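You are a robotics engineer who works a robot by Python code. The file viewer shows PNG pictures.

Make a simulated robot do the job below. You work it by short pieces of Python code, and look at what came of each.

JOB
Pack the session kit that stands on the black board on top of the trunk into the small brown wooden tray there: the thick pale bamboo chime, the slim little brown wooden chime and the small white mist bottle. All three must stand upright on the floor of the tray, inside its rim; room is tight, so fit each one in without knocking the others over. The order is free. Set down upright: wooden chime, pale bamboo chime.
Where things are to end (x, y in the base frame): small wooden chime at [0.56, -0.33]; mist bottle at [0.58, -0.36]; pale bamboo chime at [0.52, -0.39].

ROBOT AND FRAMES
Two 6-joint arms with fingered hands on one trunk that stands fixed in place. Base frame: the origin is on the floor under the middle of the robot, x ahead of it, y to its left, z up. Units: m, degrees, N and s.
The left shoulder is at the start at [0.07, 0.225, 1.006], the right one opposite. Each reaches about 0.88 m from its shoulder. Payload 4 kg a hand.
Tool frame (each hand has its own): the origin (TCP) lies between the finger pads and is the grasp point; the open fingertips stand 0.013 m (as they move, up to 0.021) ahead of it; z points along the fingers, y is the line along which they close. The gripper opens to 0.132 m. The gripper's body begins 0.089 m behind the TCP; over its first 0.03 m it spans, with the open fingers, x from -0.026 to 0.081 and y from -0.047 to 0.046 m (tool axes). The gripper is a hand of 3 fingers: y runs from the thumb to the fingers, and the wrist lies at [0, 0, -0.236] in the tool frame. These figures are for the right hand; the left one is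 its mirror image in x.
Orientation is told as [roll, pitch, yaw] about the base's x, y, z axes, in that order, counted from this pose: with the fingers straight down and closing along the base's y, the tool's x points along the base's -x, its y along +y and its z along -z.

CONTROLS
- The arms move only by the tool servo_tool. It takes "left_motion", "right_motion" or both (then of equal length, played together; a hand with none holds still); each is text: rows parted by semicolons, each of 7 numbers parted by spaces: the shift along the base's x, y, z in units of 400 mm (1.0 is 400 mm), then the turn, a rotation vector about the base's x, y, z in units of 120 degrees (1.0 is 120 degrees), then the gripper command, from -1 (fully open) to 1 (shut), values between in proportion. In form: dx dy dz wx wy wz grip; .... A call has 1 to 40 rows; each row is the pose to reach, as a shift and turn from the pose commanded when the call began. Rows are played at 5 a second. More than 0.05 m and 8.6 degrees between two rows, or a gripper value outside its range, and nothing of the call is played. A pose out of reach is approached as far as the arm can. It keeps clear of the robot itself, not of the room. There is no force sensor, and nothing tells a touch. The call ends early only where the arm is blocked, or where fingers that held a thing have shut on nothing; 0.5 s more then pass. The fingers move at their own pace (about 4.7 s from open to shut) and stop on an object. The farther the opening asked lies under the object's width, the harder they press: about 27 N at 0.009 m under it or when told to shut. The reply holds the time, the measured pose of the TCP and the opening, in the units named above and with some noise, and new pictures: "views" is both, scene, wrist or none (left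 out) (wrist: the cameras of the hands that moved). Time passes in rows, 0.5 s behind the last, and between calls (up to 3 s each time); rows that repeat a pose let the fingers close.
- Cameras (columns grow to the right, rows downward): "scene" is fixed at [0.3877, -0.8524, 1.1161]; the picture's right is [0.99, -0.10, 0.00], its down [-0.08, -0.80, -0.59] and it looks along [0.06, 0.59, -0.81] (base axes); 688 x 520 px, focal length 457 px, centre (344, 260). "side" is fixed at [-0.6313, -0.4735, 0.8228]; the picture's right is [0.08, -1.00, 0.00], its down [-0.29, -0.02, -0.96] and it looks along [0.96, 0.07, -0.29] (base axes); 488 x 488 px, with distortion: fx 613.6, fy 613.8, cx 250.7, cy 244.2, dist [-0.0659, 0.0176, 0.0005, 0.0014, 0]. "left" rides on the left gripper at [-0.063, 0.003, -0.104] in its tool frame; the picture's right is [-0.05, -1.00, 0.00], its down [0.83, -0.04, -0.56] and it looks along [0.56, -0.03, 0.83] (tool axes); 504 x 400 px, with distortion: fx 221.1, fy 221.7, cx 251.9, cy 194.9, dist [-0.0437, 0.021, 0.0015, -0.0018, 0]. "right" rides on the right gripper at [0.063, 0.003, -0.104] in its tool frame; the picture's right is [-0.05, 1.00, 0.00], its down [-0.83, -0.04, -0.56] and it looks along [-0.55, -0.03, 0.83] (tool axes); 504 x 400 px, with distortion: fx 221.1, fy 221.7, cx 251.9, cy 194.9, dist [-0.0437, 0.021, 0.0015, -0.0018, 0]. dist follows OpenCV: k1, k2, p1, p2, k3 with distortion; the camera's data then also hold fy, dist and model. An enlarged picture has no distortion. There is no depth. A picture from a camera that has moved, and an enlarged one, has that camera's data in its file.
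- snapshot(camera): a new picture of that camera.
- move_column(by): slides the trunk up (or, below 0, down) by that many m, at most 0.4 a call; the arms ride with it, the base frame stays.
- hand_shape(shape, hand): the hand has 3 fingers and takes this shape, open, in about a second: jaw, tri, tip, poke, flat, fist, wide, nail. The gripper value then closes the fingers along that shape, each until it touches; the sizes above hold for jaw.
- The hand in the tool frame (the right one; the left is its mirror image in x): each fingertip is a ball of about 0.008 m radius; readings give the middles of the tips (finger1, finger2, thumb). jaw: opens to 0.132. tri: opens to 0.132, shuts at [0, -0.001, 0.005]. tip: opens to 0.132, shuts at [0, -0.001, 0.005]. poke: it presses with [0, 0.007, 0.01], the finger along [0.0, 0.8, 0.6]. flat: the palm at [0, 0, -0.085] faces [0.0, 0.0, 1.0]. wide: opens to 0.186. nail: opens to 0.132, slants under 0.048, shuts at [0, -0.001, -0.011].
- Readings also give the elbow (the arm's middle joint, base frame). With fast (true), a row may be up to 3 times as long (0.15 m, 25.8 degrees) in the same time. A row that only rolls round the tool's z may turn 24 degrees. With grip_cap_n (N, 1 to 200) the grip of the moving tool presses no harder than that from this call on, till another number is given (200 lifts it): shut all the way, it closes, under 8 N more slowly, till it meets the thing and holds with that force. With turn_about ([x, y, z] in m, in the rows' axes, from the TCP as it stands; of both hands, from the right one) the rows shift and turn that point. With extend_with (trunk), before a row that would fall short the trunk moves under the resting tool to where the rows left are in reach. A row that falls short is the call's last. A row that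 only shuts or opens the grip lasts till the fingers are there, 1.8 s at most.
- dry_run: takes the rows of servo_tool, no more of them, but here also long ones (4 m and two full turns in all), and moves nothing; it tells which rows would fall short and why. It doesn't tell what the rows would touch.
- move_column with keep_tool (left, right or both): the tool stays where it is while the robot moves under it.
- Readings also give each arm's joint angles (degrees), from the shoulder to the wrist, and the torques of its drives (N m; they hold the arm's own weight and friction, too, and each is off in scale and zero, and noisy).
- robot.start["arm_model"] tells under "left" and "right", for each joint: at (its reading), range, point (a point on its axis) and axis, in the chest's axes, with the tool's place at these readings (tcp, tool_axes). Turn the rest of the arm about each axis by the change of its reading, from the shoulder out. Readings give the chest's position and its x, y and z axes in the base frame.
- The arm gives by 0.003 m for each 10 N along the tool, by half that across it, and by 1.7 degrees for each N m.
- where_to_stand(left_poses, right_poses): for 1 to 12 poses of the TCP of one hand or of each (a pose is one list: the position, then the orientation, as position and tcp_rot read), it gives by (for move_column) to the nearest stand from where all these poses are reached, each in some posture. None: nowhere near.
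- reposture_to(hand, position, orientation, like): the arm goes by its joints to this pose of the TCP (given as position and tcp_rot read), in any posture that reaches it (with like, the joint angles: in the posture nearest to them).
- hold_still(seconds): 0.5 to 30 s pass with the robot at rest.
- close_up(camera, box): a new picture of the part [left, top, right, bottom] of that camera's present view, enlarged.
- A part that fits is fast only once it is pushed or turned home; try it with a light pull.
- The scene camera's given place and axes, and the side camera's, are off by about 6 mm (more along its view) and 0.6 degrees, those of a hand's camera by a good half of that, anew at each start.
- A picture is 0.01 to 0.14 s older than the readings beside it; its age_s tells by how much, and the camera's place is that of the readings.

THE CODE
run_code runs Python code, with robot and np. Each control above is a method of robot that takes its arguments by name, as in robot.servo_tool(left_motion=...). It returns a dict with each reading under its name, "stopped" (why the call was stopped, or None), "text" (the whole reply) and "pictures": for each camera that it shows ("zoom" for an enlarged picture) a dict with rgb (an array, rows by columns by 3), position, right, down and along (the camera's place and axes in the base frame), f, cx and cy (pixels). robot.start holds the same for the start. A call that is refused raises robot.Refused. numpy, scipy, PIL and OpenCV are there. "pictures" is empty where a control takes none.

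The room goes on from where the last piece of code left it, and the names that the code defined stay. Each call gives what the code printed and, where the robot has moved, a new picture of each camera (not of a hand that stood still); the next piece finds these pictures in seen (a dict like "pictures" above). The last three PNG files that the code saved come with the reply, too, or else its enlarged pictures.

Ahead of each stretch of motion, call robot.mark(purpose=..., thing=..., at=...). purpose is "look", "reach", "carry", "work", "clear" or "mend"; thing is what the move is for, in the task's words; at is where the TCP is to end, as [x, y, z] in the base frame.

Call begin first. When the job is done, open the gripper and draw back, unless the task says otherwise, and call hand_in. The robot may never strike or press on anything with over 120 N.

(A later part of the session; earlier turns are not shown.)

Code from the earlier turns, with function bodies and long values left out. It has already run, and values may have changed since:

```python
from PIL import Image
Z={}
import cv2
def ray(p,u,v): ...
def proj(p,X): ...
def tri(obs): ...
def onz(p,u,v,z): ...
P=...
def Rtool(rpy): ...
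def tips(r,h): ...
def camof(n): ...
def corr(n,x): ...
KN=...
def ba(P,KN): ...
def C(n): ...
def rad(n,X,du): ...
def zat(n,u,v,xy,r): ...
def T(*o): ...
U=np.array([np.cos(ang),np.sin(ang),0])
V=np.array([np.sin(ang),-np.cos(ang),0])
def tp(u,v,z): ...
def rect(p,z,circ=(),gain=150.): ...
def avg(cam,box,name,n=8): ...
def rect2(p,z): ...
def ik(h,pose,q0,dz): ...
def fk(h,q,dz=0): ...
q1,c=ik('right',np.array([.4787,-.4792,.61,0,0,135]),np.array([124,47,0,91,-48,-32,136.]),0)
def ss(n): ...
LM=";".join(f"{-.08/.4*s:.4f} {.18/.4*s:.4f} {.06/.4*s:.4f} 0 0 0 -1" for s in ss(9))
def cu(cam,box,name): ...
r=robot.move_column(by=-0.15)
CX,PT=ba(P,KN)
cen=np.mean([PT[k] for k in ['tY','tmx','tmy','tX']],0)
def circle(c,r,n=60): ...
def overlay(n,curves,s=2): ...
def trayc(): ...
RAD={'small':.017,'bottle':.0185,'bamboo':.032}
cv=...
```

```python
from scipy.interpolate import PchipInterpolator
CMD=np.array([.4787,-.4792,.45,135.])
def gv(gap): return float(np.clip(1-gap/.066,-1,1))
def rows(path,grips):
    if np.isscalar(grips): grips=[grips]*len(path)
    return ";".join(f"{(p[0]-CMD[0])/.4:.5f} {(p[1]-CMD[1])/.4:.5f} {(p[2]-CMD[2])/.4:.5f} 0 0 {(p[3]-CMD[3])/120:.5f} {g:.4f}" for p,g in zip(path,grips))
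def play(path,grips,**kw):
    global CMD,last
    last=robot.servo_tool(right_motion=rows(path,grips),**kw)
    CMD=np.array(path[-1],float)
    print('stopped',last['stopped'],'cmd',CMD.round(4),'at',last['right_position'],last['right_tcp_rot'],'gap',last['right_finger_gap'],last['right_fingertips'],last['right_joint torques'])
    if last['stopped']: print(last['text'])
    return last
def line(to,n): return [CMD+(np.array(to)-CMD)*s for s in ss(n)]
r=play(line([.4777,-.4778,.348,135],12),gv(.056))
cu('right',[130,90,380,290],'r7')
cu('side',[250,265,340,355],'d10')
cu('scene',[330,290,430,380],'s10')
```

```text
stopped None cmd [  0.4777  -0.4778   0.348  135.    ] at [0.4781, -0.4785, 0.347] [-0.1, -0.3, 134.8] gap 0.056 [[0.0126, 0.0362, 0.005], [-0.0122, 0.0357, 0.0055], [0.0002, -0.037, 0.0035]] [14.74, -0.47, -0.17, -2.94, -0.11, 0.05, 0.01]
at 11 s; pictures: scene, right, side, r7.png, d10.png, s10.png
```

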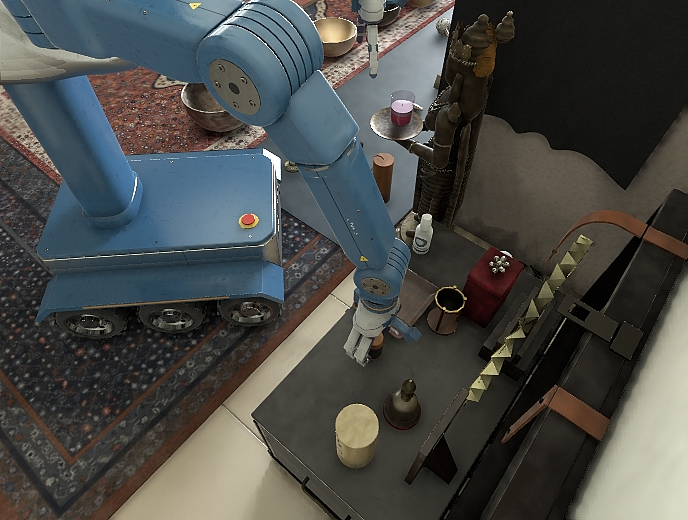

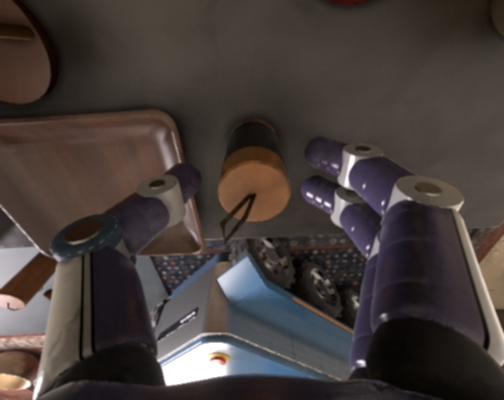

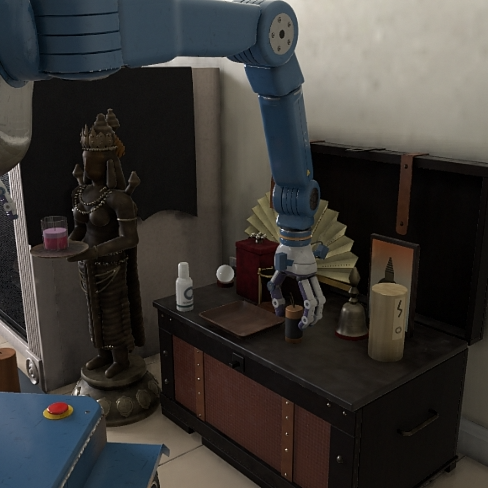

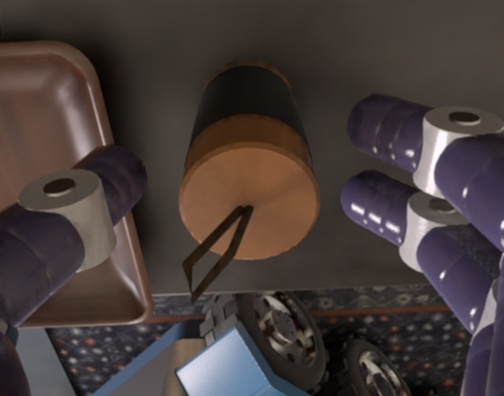

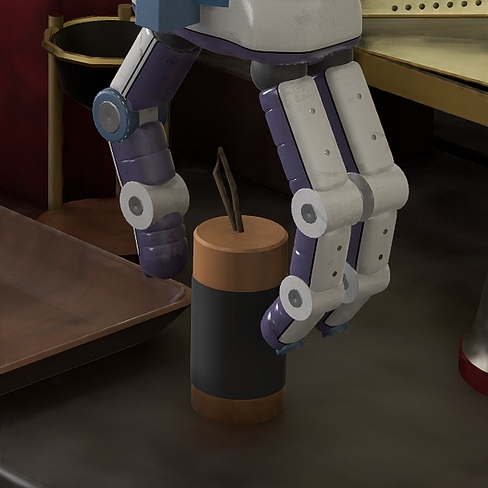

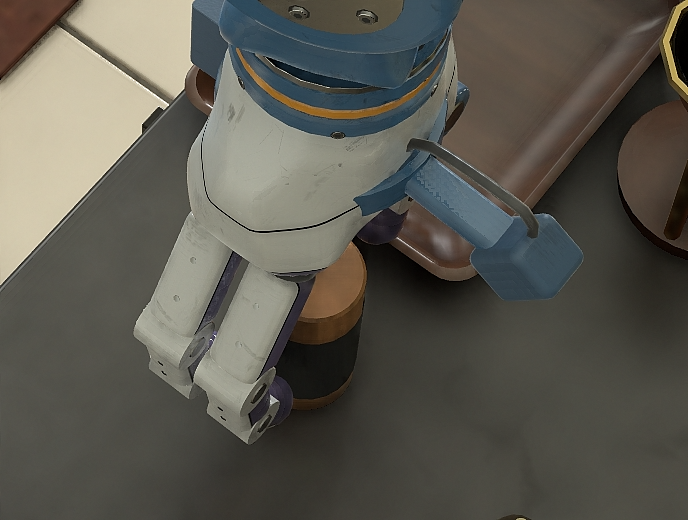

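```python
x=onz(C('r7'),247,208,PT['small'][2]);print(x,x[:2]-np.array(last['right_position'][:2]))
if np.linalg.norm(x[:2]-np.array(last['right_position'][:2]))<.003:
    r=play([CMD.copy()],1.0,grip_cap_n=10)
    cu('right',[130,90,380,290],'r8')
    cu('side',[250,265,340,355],'d11')
```

```text
[ 0.479  -0.4799  0.3644] [ 0.0009 -0.0014]
stopped None cmd [  0.4777  -0.4778   0.348  135.    ] at [0.4778, -0.4781, 0.3469] [-0.1, -0.3, 134.8] gap 0.0273 [[0.0126, 0.0215, 0.0047], [-0.0123, 0.0201, 0.0041], [-0.0008, -0.021, 0.0035]] [15.12, -0.62, -0.22, -3.05, -0.1, 0.06, 0.0]
at 14 s; pictures: scene, right, side, r8.png, d11.png
```

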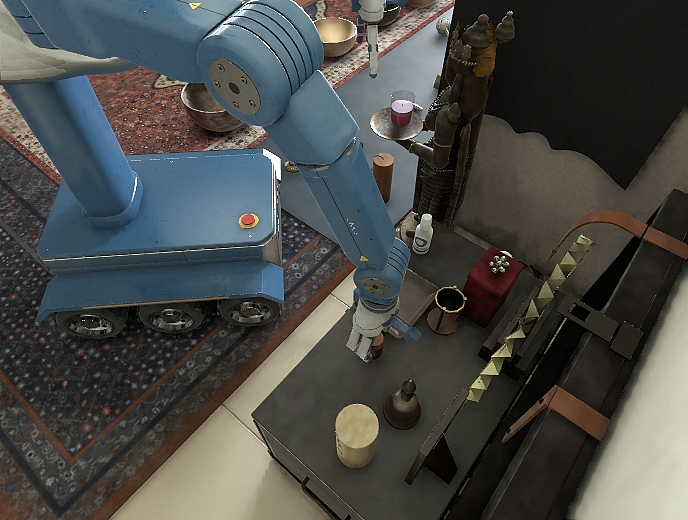

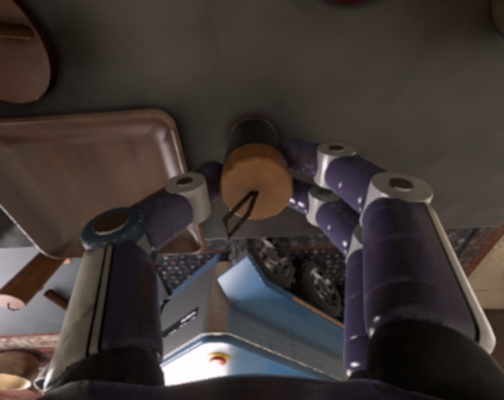

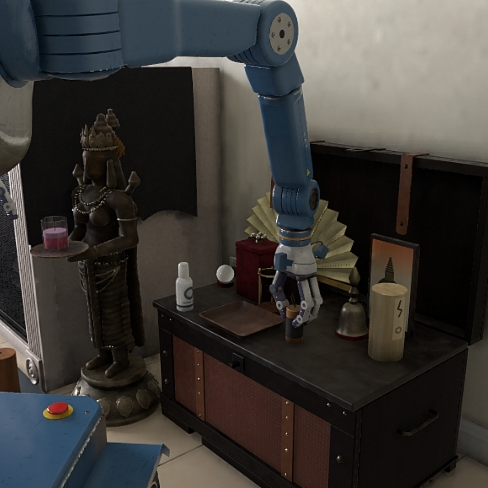

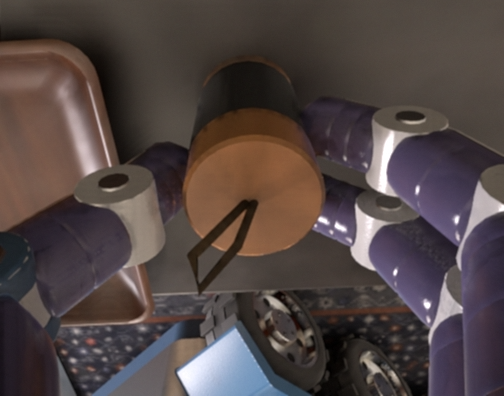

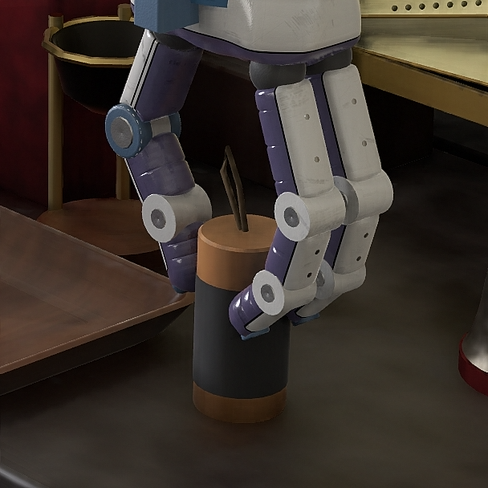

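```python
top=T(('r8',252,203),('d11',244,229));print(top)
off=top[0][:2]-np.array(last['right_position'][:2]);print(off)
def spline(way,n):
    W=np.array([CMD]+[np.array(w,float) for w in way])
    d=np.r_[0,np.cumsum(np.linalg.norm(np.diff(W[:,:3],axis=0),axis=1)**0.75)]
    return list(PchipInterpolator(d/d[-1],W)(ss(n)))
tgt=tp(.035,-.0205,0)[:2]-0.6*off
robot.mark(purpose="carry",thing="small wooden chime",at=[float(tgt[0]),float(tgt[1]),.351])
a=CMD[:2].copy()
path=spline([[*(a+.02*(tgt-a)),.378,135],[*(a+.45*(tgt-a)),.395,135],[*(a+.96*(tgt-a)),.376,135],[*tgt,.357,135]],17)
print(robot.dry_run(right_motion=rows(path,1.))['text'])
r=play(path,1.0)
cu('right',[130,50,400,290],'r9')
cu('side',[192,255,292,355],'d12')
overlay('r9',[trayc(),circle(tp(.035,-.0205,.305),.017),circle(tp(.035,-.0205,.3735),.017)])
overlay('d12',[trayc(),circle(tp(.035,-.0205,.305),.017),circle(tp(.035,-.0205,.3735),.017)]);
```

```text
(array([ 0.4788, -0.4806,  0.3642]), [0.0006, 0.0006])
[ 0.001  -0.0025]
every row is in reach
right fingertips at the last pose, as now bent (base frame): [[0.543, -0.353, 0.352], [0.528, -0.335, 0.352], [0.565, -0.314, 0.353]]
stopped None cmd [  0.5504  -0.3291   0.357  135.    ] at [0.5514, -0.3285, 0.3567] [0.0, -0.3, 134.8] gap 0.0266 [[0.0126, 0.0215, 0.0047], [-0.0114, 0.0202, 0.0045], [-0.0008, -0.021, 0.0035]] [17.45, -0.32, -0.21, -3.61, -0.01, 0.03, -0.02]
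at 18 s; pictures: scene, right, side, d12.png, o_r9.png, o_d12.png
```

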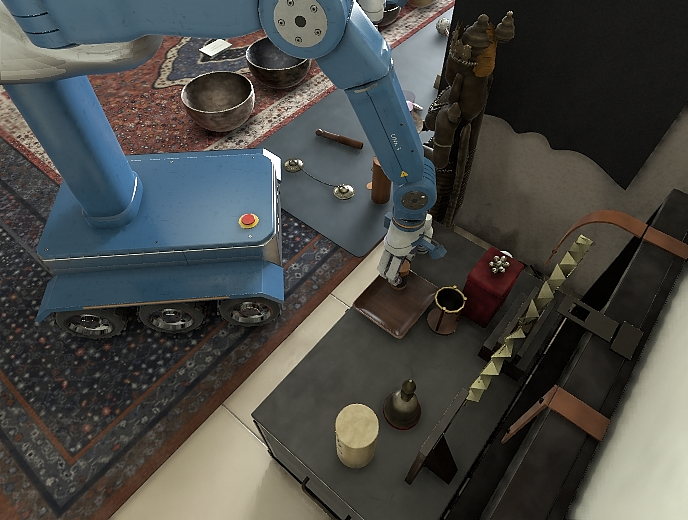

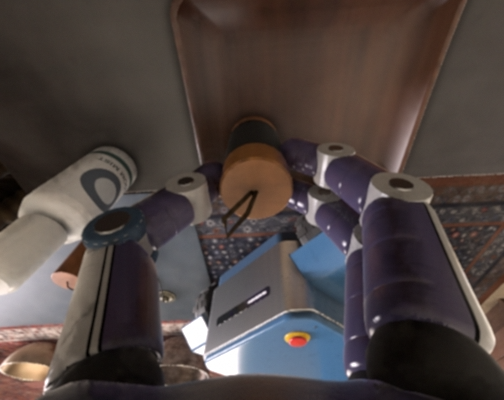

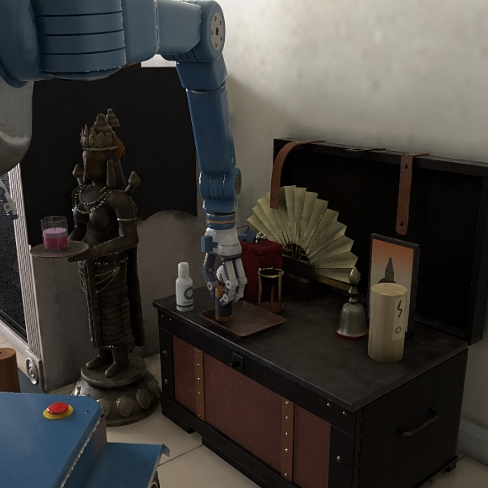

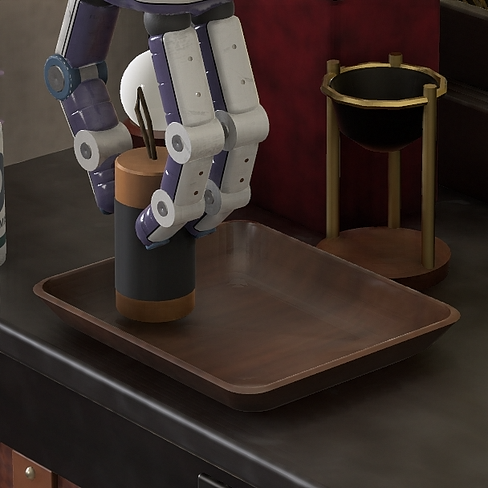

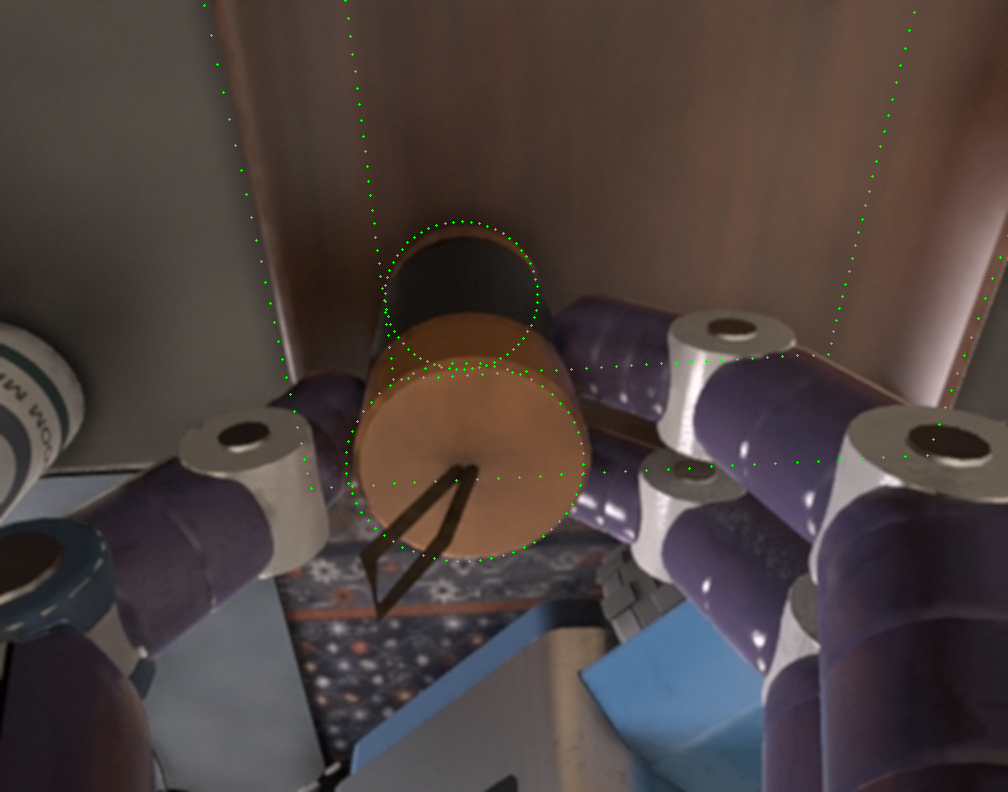

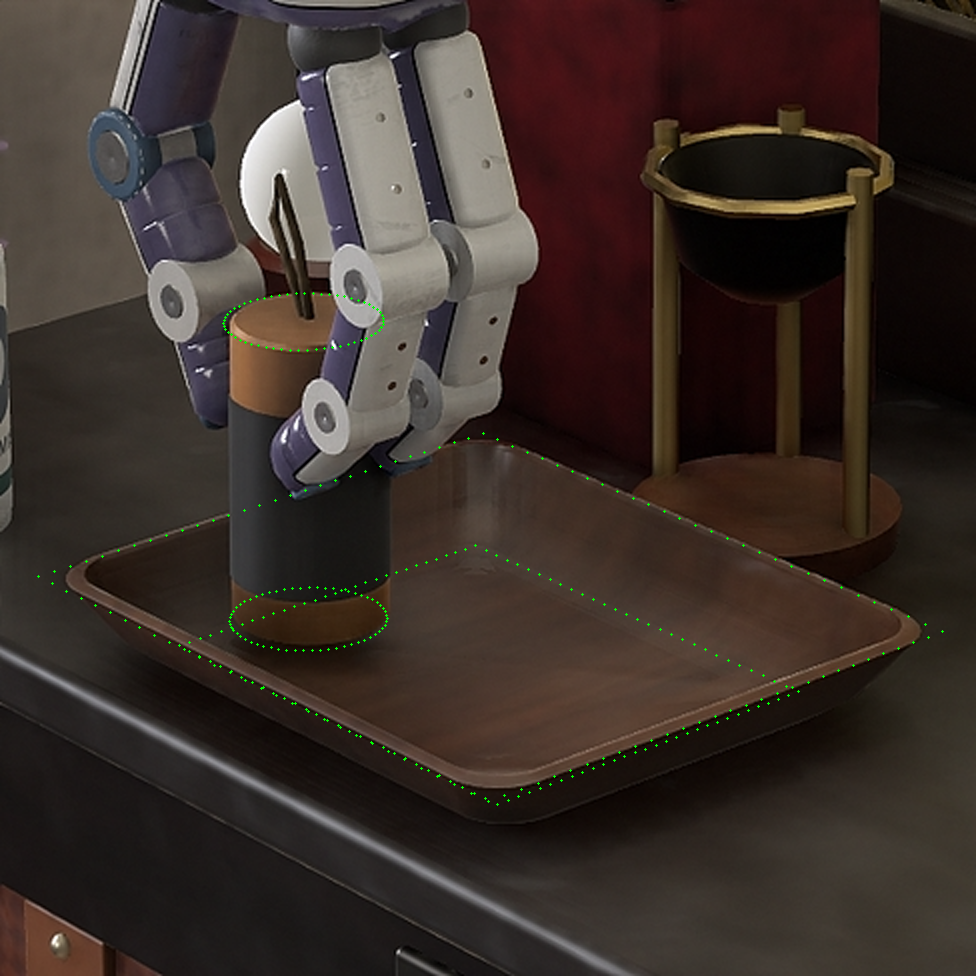

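```python
r=play(line([CMD[0],CMD[1]+.0003,.3492,135],4),1.0)
cu('right',[130,50,400,290],'r10')
cu('side',[192,255,292,355],'d13')
```

```text
stopped None cmd [  0.5504  -0.3288   0.3492 135.    ] at [0.5505, -0.3294, 0.3515] [0.0, -0.3, 134.8] gap 0.0266 [[0.0126, 0.0215, 0.0047], [-0.0114, 0.0202, 0.0045], [-0.0008, -0.021, 0.0035]] [17.35, 0.8, -0.24, -3.2, -0.05, 0.06, -0.06]
at 19 s; pictures: scene, right, side, r10.png, d13.png
```

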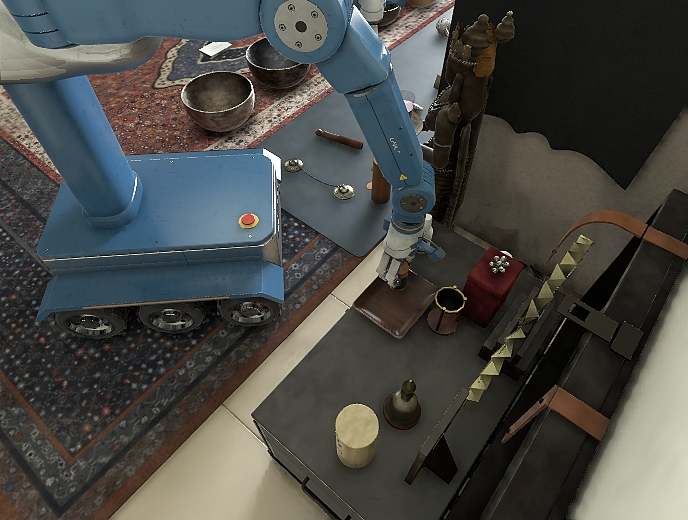

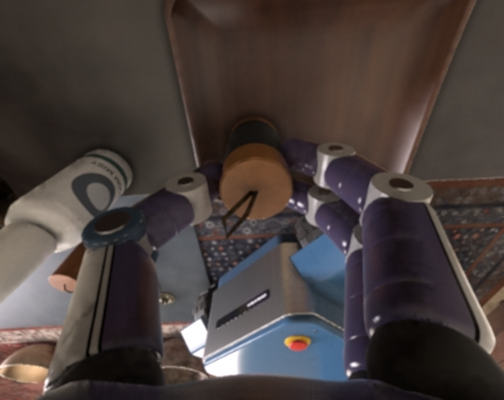

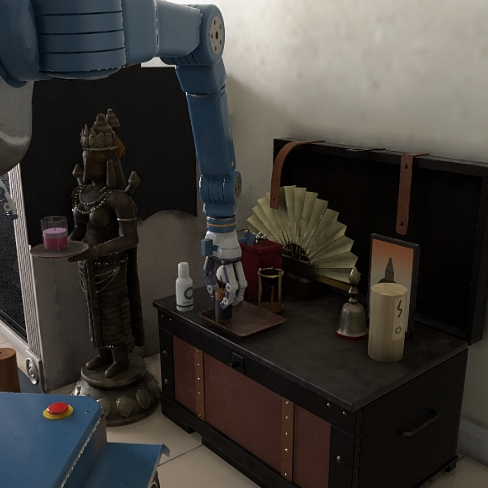

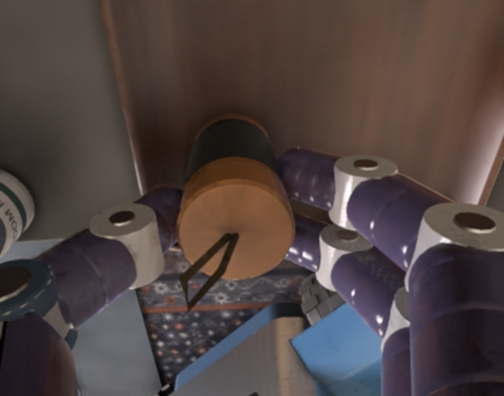

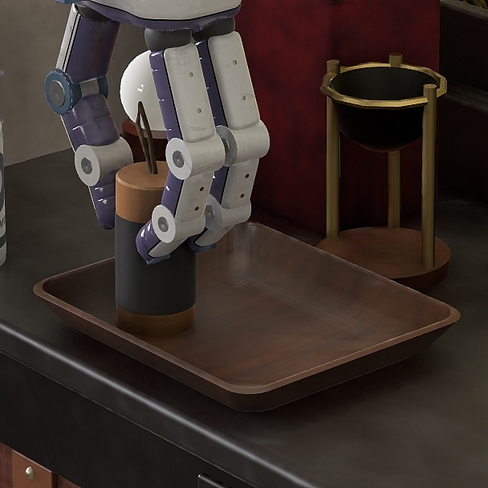

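```python
print(Z['r8']['position'],Z['r9']['position'],Z['r10']['position'])
print(T(('r9',234,234),('d12',154,158)),T(('r10',233,235),('d13',155,173)))
print([robot.snapshot(camera='right')['pictures']['right']['position'].tolist() for i in range(4)])
avg('side',[205,280,250,330],'d14',6)
Image.fromarray(np.clip(Z['d14']['rgb']*2.2,0,255).astype(np.uint8)).resize((976,976),Image.BICUBIC).save('d14.png')
```

```text
[ 0.5196 -0.524   0.4498] [ 0.5918 -0.3744  0.4606] [ 0.5924 -0.3761  0.4532]
(array([ 0.5515, -0.3316,  0.3745]), [0.0002, 0.0002]) (array([ 0.5521, -0.3324,  0.3672]), [0.0007, 0.0007])
[[0.5924, -0.3761, 0.4531], [0.5924, -0.3761, 0.4531], [0.5924, -0.3761, 0.4531], [0.5924, -0.3761, 0.4531]]
d14 0.6625053
at 19 s; pictures: d14.png
```

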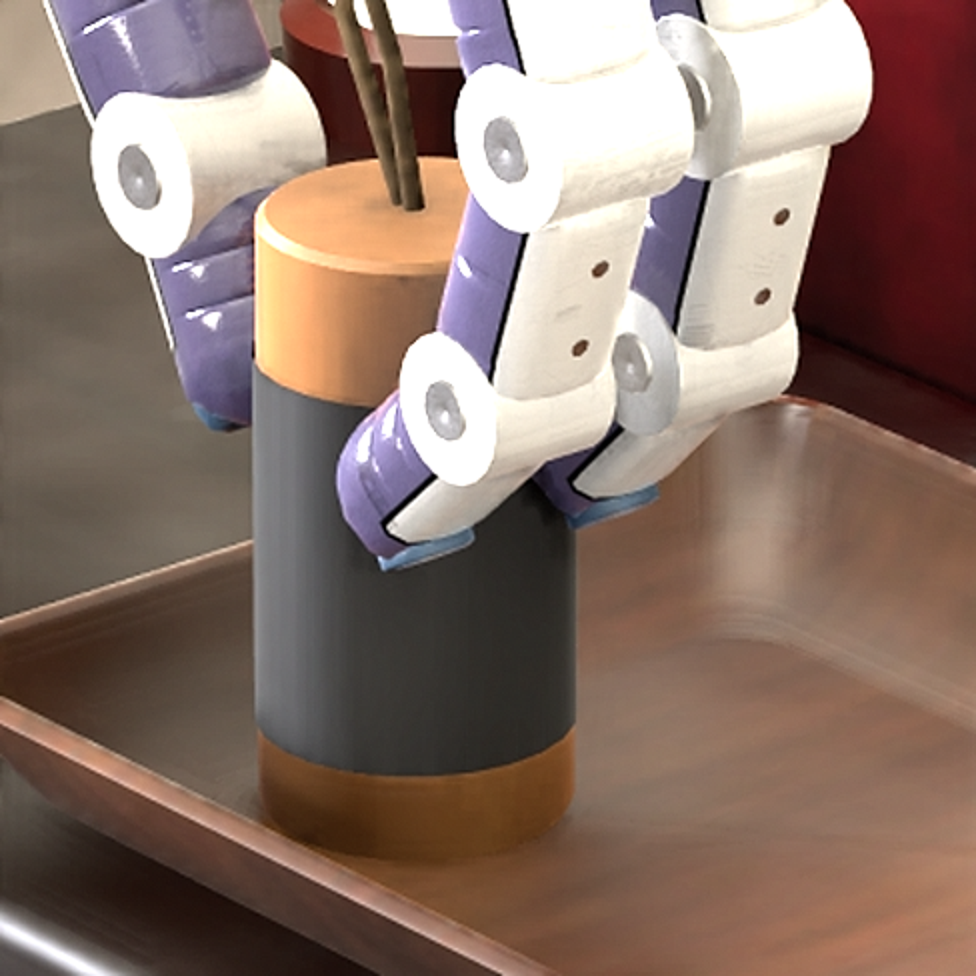

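```python
g=gv(.060)
robot.mark(purpose="clear",thing="small wooden chime",at=[float(CMD[0]),float(CMD[1]),.425])
r=play([CMD.copy()]+line([CMD[0],CMD[1],.425,135],6),g)
cu('right',[60,20,400,280],'r11')
cu('side',[165,245,295,350],'d15')
cv=[trayc(),circle(PT['bottle'],.0105),circle([*PT['bottle'][:2],.296],.0185),circle([*PT['bottle'][:2],.36],.0185)]
overlay('r11',cv);
```

```text
stopped None cmd [  0.5504  -0.3288   0.425  135.    ] at [0.5499, -0.3279, 0.4247] [-0.1, -0.4, 134.8] gap 0.0595 [[0.0115, 0.0383, 0.0045], [-0.0121, 0.0378, 0.0063], [-0.0007, -0.0386, 0.0039]] [17.39, -1.45, -0.19, -3.85, 0.0, -0.09, -0.05]
at 22 s; pictures: scene, right, side, r11.png, d15.png, o_r11.png
```

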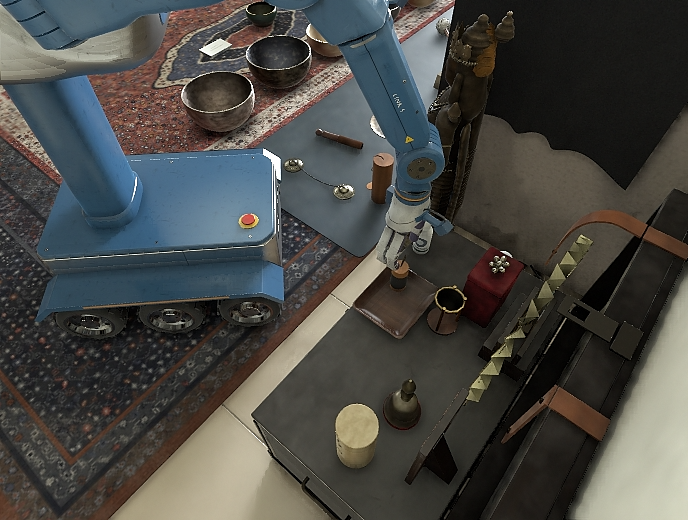

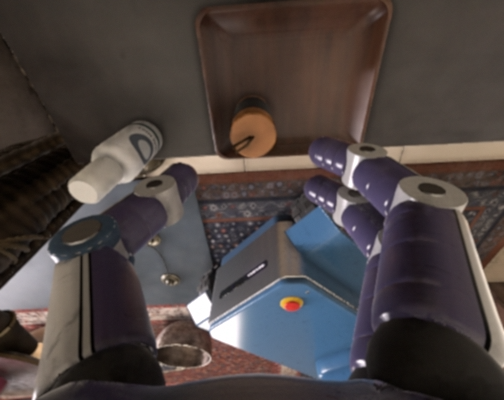

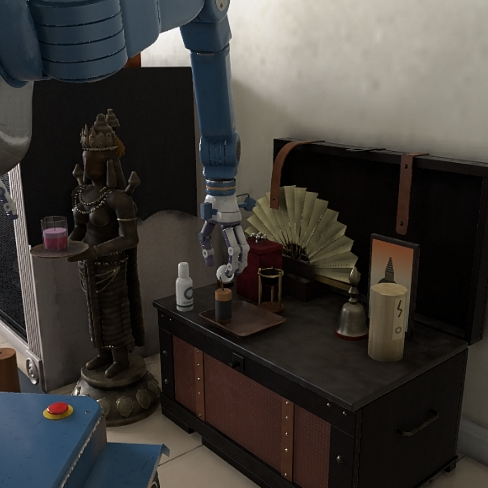

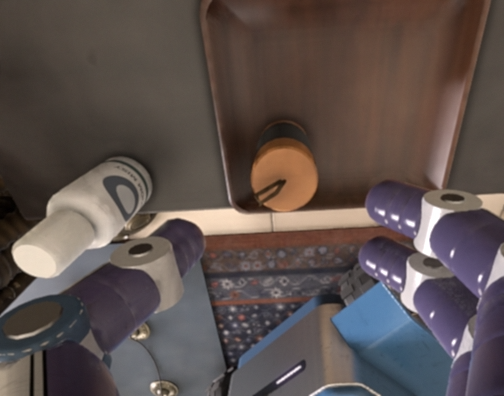

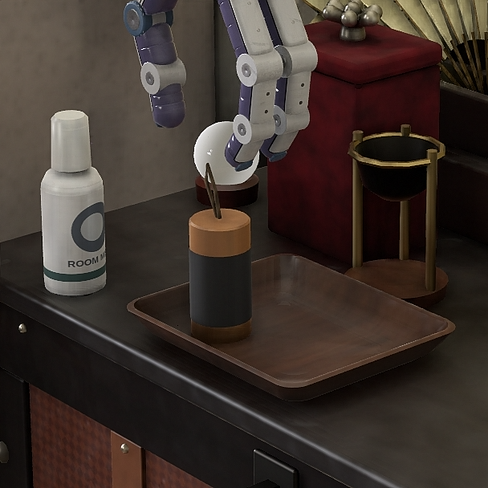

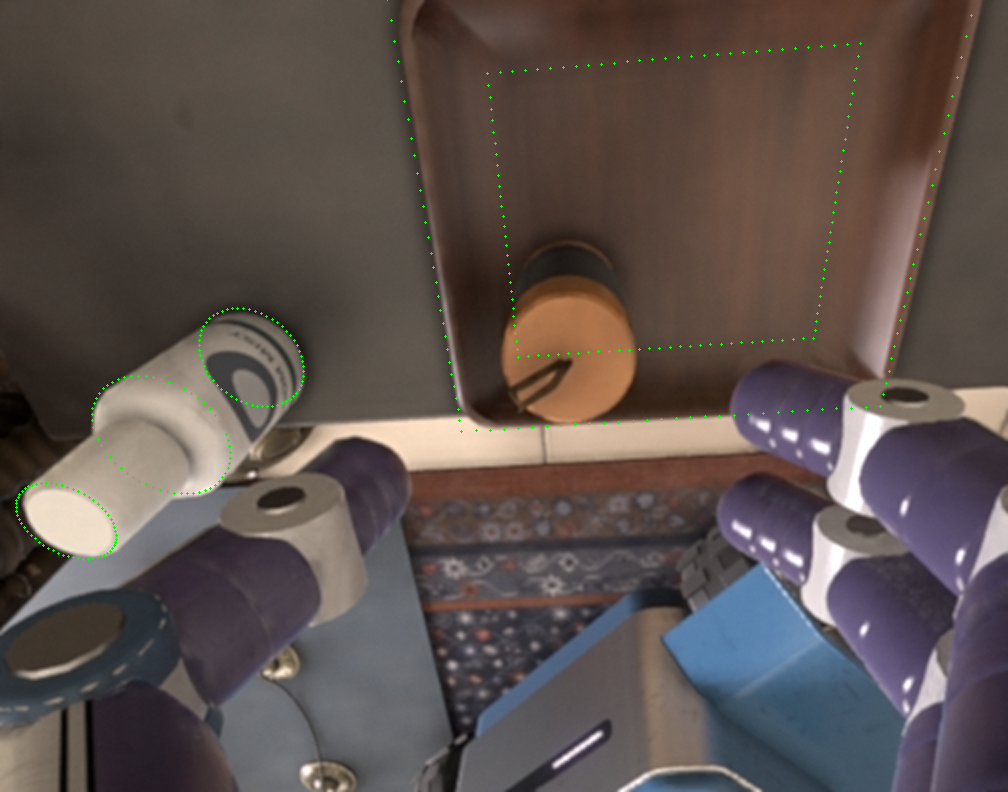

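```python
SM=T(('r11',283,183),('d15',218,217))[0];print(SM,(SM-cen)@U,(SM-cen)@V)
b=PT['bottle'][:2]-np.array([.001,-.002])
robot.mark(purpose="reach",thing="mist bottle",at=[float(b[0]),float(b[1]),.353])
a=CMD[:2].copy()
path=spline([[*(a+.35*(b-a)),.441,135],[*(a+.8*(b-a)),.437,135],[*b,.405,135],[*b,.353,135]],15)
d=robot.dry_run(right_motion=rows(path,g))['text'];print(d)
if 'every row' in d:
    r=play(path,g)
    cu('right',[130,70,400,330],'r12')
    cu('side',[140,230,240,330],'d16')
    overlay('r12',cv)
```

```text
[ 0.5505 -0.3306  0.3685] 0.034660939850224295 -0.02084294807845561
every row is in reach
right fingertips at the last pose, as now bent (base frame): [[0.601, -0.269, 0.348], [0.584, -0.252, 0.347], [0.647, -0.207, 0.349]]
stopped None cmd [  0.6194  -0.2341   0.353  135.    ] at [0.6191, -0.2345, 0.3526] [0.0, -0.3, 134.8] gap 0.0595 [[0.0115, 0.0383, 0.0045], [-0.0121, 0.0378, 0.0063], [-0.0007, -0.0386, 0.0039]] [18.59, 0.26, -0.2, -4.51, -0.04, 0.01, -0.04]
at 26 s; pictures: scene, right, side, r12.png, d16.png, o_r12.png
```

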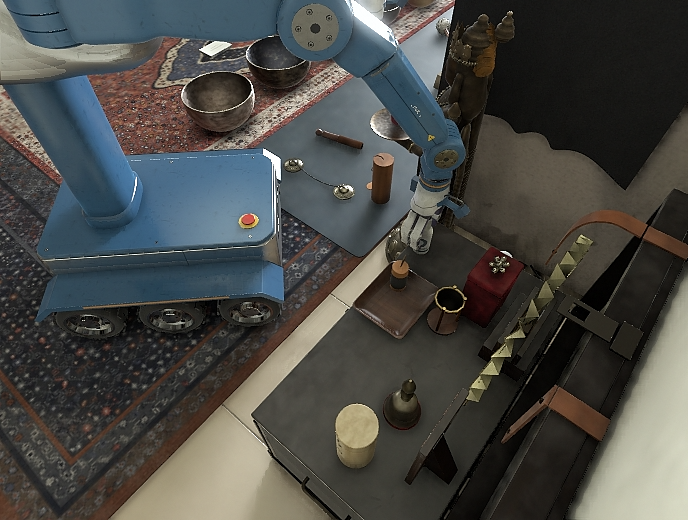

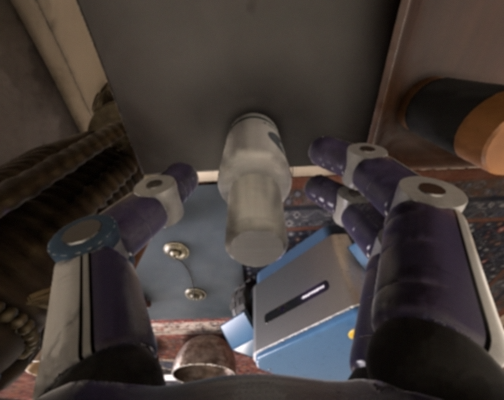

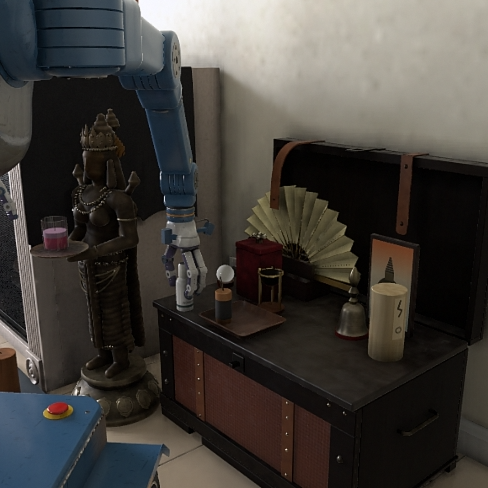

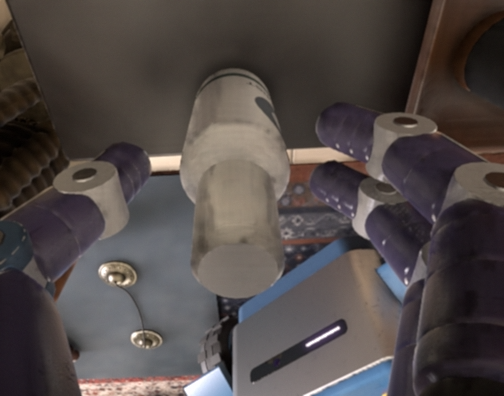

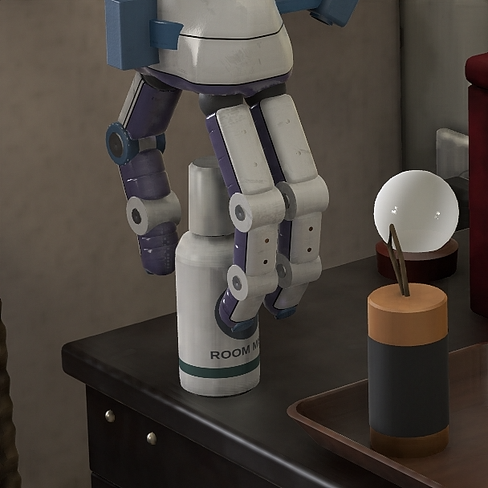

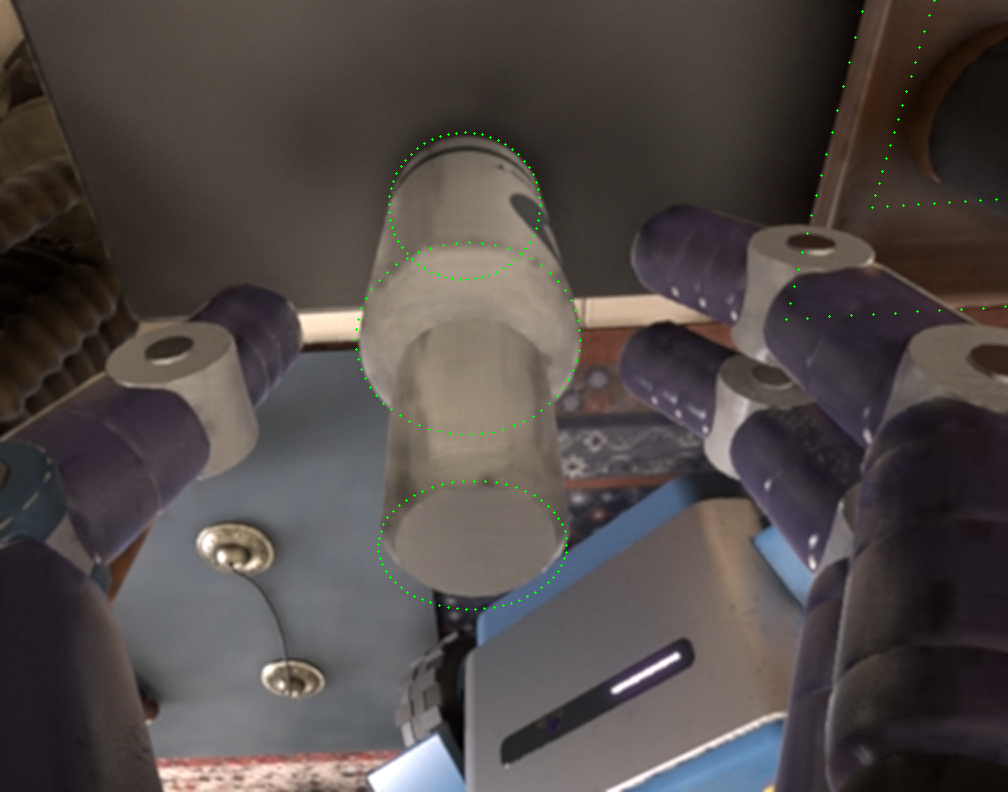

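```python
r=play([CMD.copy()],1.0,grip_cap_n=10)
cu('right',[130,70,400,330],'r13')
cu('side',[140,230,240,330],'d17')
overlay('r13',cv);overlay('d17',cv);
```

```text
stopped None cmd [  0.6194  -0.2341   0.353  135.    ] at [0.6194, -0.2344, 0.3529] [0.0, -0.3, 134.8] gap 0.0281 [[0.0125, 0.0238, 0.0049], [-0.0118, 0.0218, 0.0054], [-0.0003, -0.0236, 0.0038]] [18.88, 0.37, -0.17, -4.66, -0.06, -0.05, -0.03]
at 28 s; pictures: scene, right, side, d17.png, o_r13.png, o_d17.png
```

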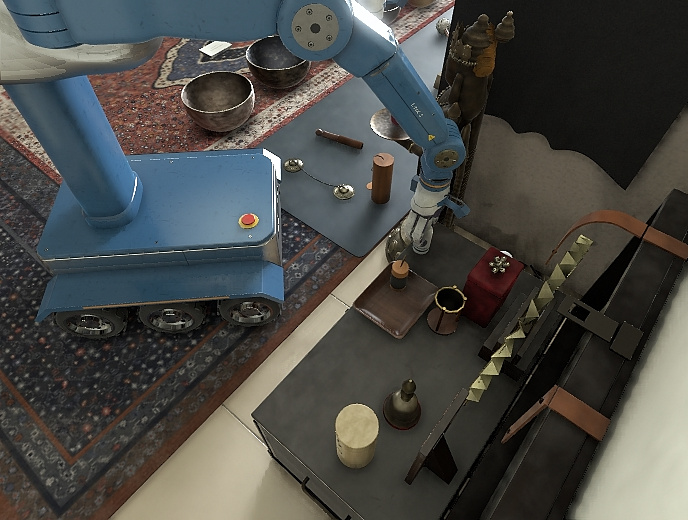

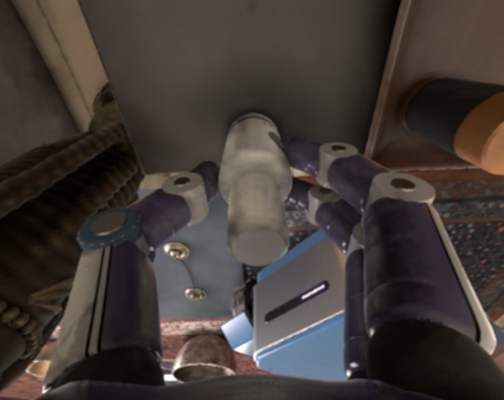

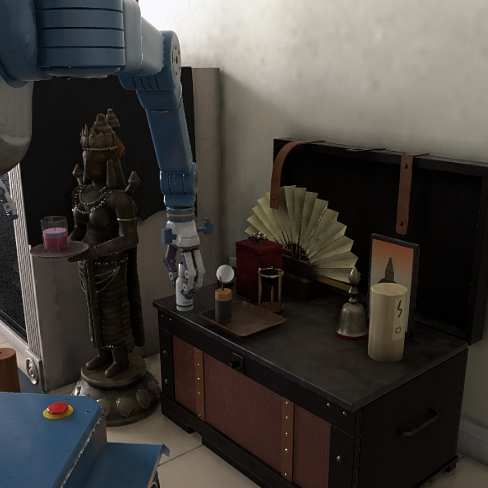

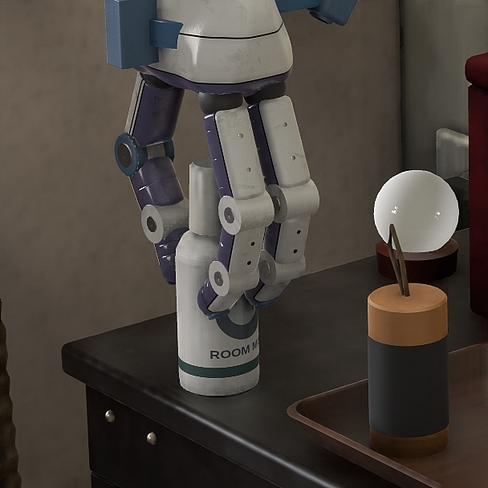

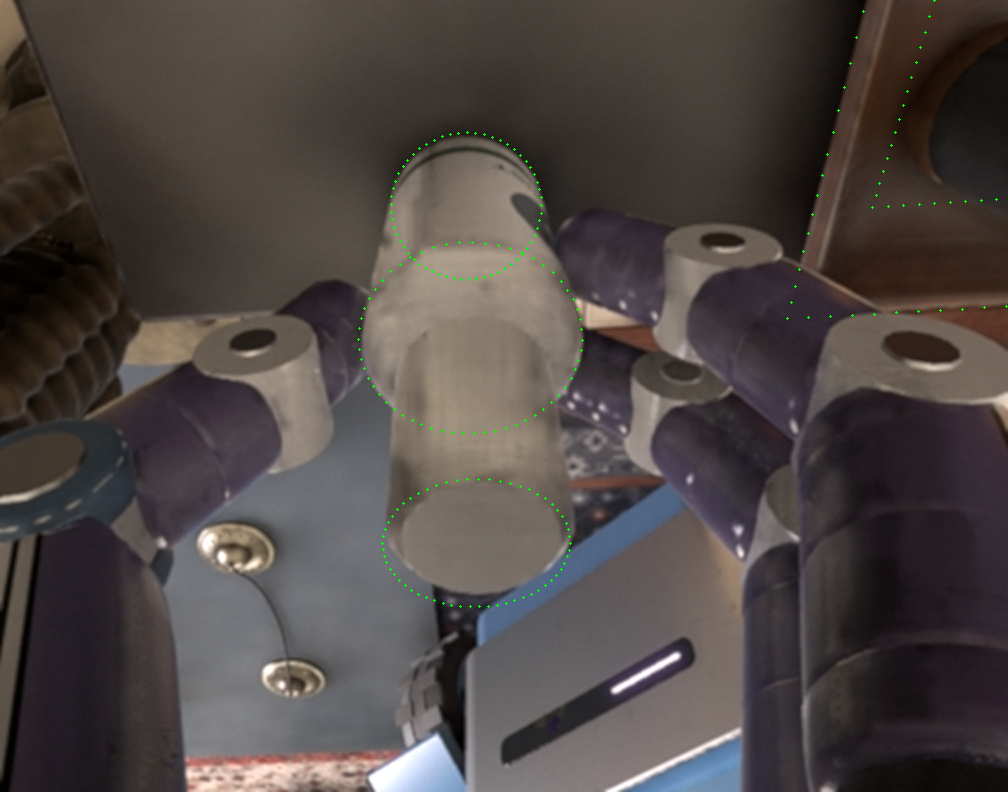

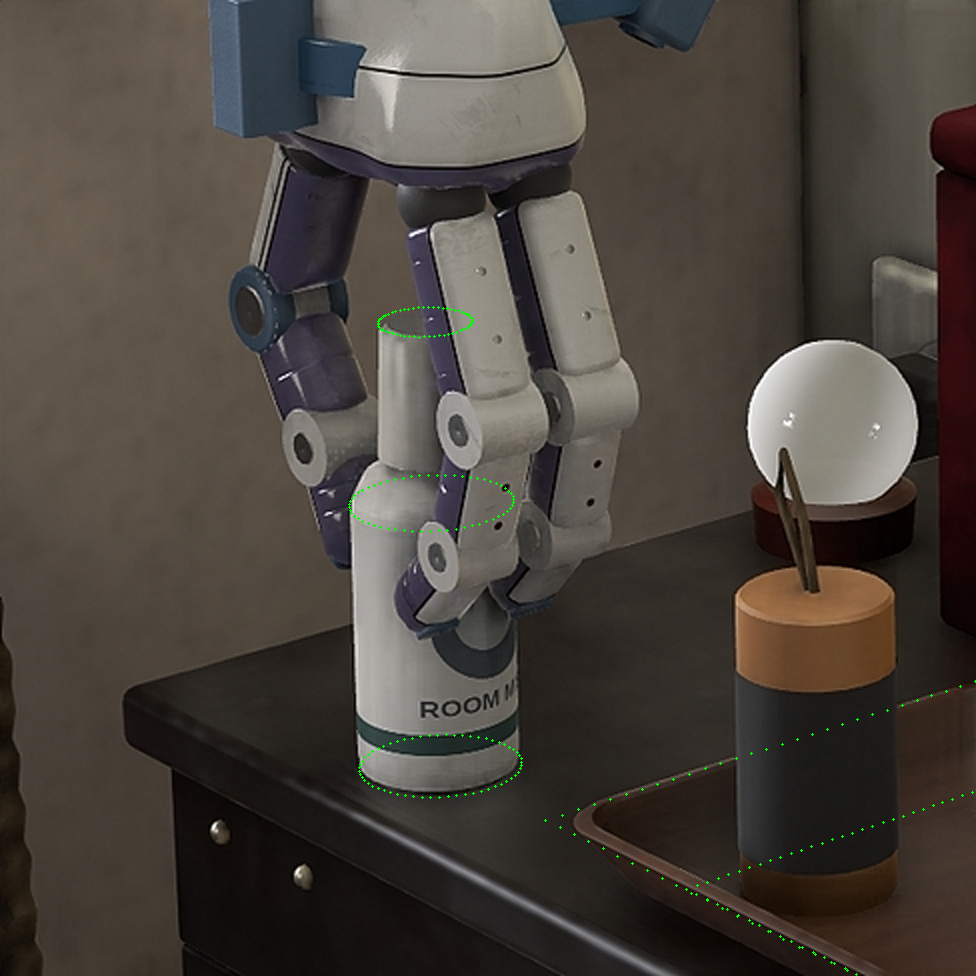

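```python
offb=np.array([.0010,-.0018,0])
def W(u,v,z,yaw=135,o=offb): return [*(tp(u,v,z)-o),yaw]
end=W(.033,.0215,.3555)
robot.mark(purpose="carry",thing="mist bottle",at=[float(x) for x in end[:3]])
path=spline([W(.149,-.035,.385),W(.115,.008,.416),W(.07,.0245,.419),W(.036,.0235,.400),W(.033,.0215,.362)],20)
for p in path:
    d=p[:3]+offb-cen;print(round(d@U,3),round(d@V,3),round(p[2],3),'gap',round(np.linalg.norm((p[:3]+offb-SM)[:2])-.0355,4))
d=robot.dry_run(right_motion=rows(path,1.))['text'];print(d)
if 'every row' in d:
    r=play(path,1.0)
    cu('right',[110,30,420,330],'r14')
    cu('side',[192,245,297,350],'d18')
    cvb=[trayc(),circle(tp(.033,.0215,.305),.0185),circle(tp(.033,.0215,.369),.0185),circle(tp(.033,.0215,.412),.0105)]
    overlay('r14',cvb);overlay('d18',cvb)
```

```text
0.151 -0.038 0.355 gap 0.0822
0.151 -0.038 0.359 gap 0.0821
0.151 -0.037 0.367 gap 0.0818
0.15 -0.036 0.375 gap 0.081
0.149 -0.035 0.385 gap 0.0798
0.145 -0.03 0.394 gap 0.0757
0.137 -0.019 0.404 gap 0.0672
0.126 -0.004 0.412 gap 0.0574
0.114 0.009 0.416 gap 0.0495
0.1 0.017 0.418 gap 0.0402
0.083 0.022 0.419 gap 0.0291
0.068 0.025 0.419 gap 0.0208
0.052 0.025 0.414 gap 0.0136
0.039 0.024 0.405 gap 0.0098
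0.035 0.023 0.396 gap 0.0084
0.034 0.022 0.387 gap 0.0076
0.033 0.022 0.377 gap 0.0071
0.033 0.022 0.369 gap 0.0069
0.033 0.022 0.364 gap 0.0069
0.033 0.022 0.362 gap 0.0069
every row is in reach
right fingertips at the last pose, as now bent (base frame): [[0.57, -0.385, 0.357], [0.555, -0.366, 0.357], [0.595, -0.344, 0.358]]
stopped None cmd [  0.5784  -0.3598   0.362  135.    ] at [0.5797, -0.3606, 0.362] [0.0, 0.1, 134.9] gap 0.0281 [[0.0114, 0.0231, 0.0044], [-0.0122, 0.0204, 0.0046], [-0.0003, -0.0236, 0.0038]] [18.59, 0.54, -0.18, -3.97, -0.11, 0.06, 0.0]
at 32 s; pictures: scene, right, side, d18.png, o_r14.png, o_d18.png
```

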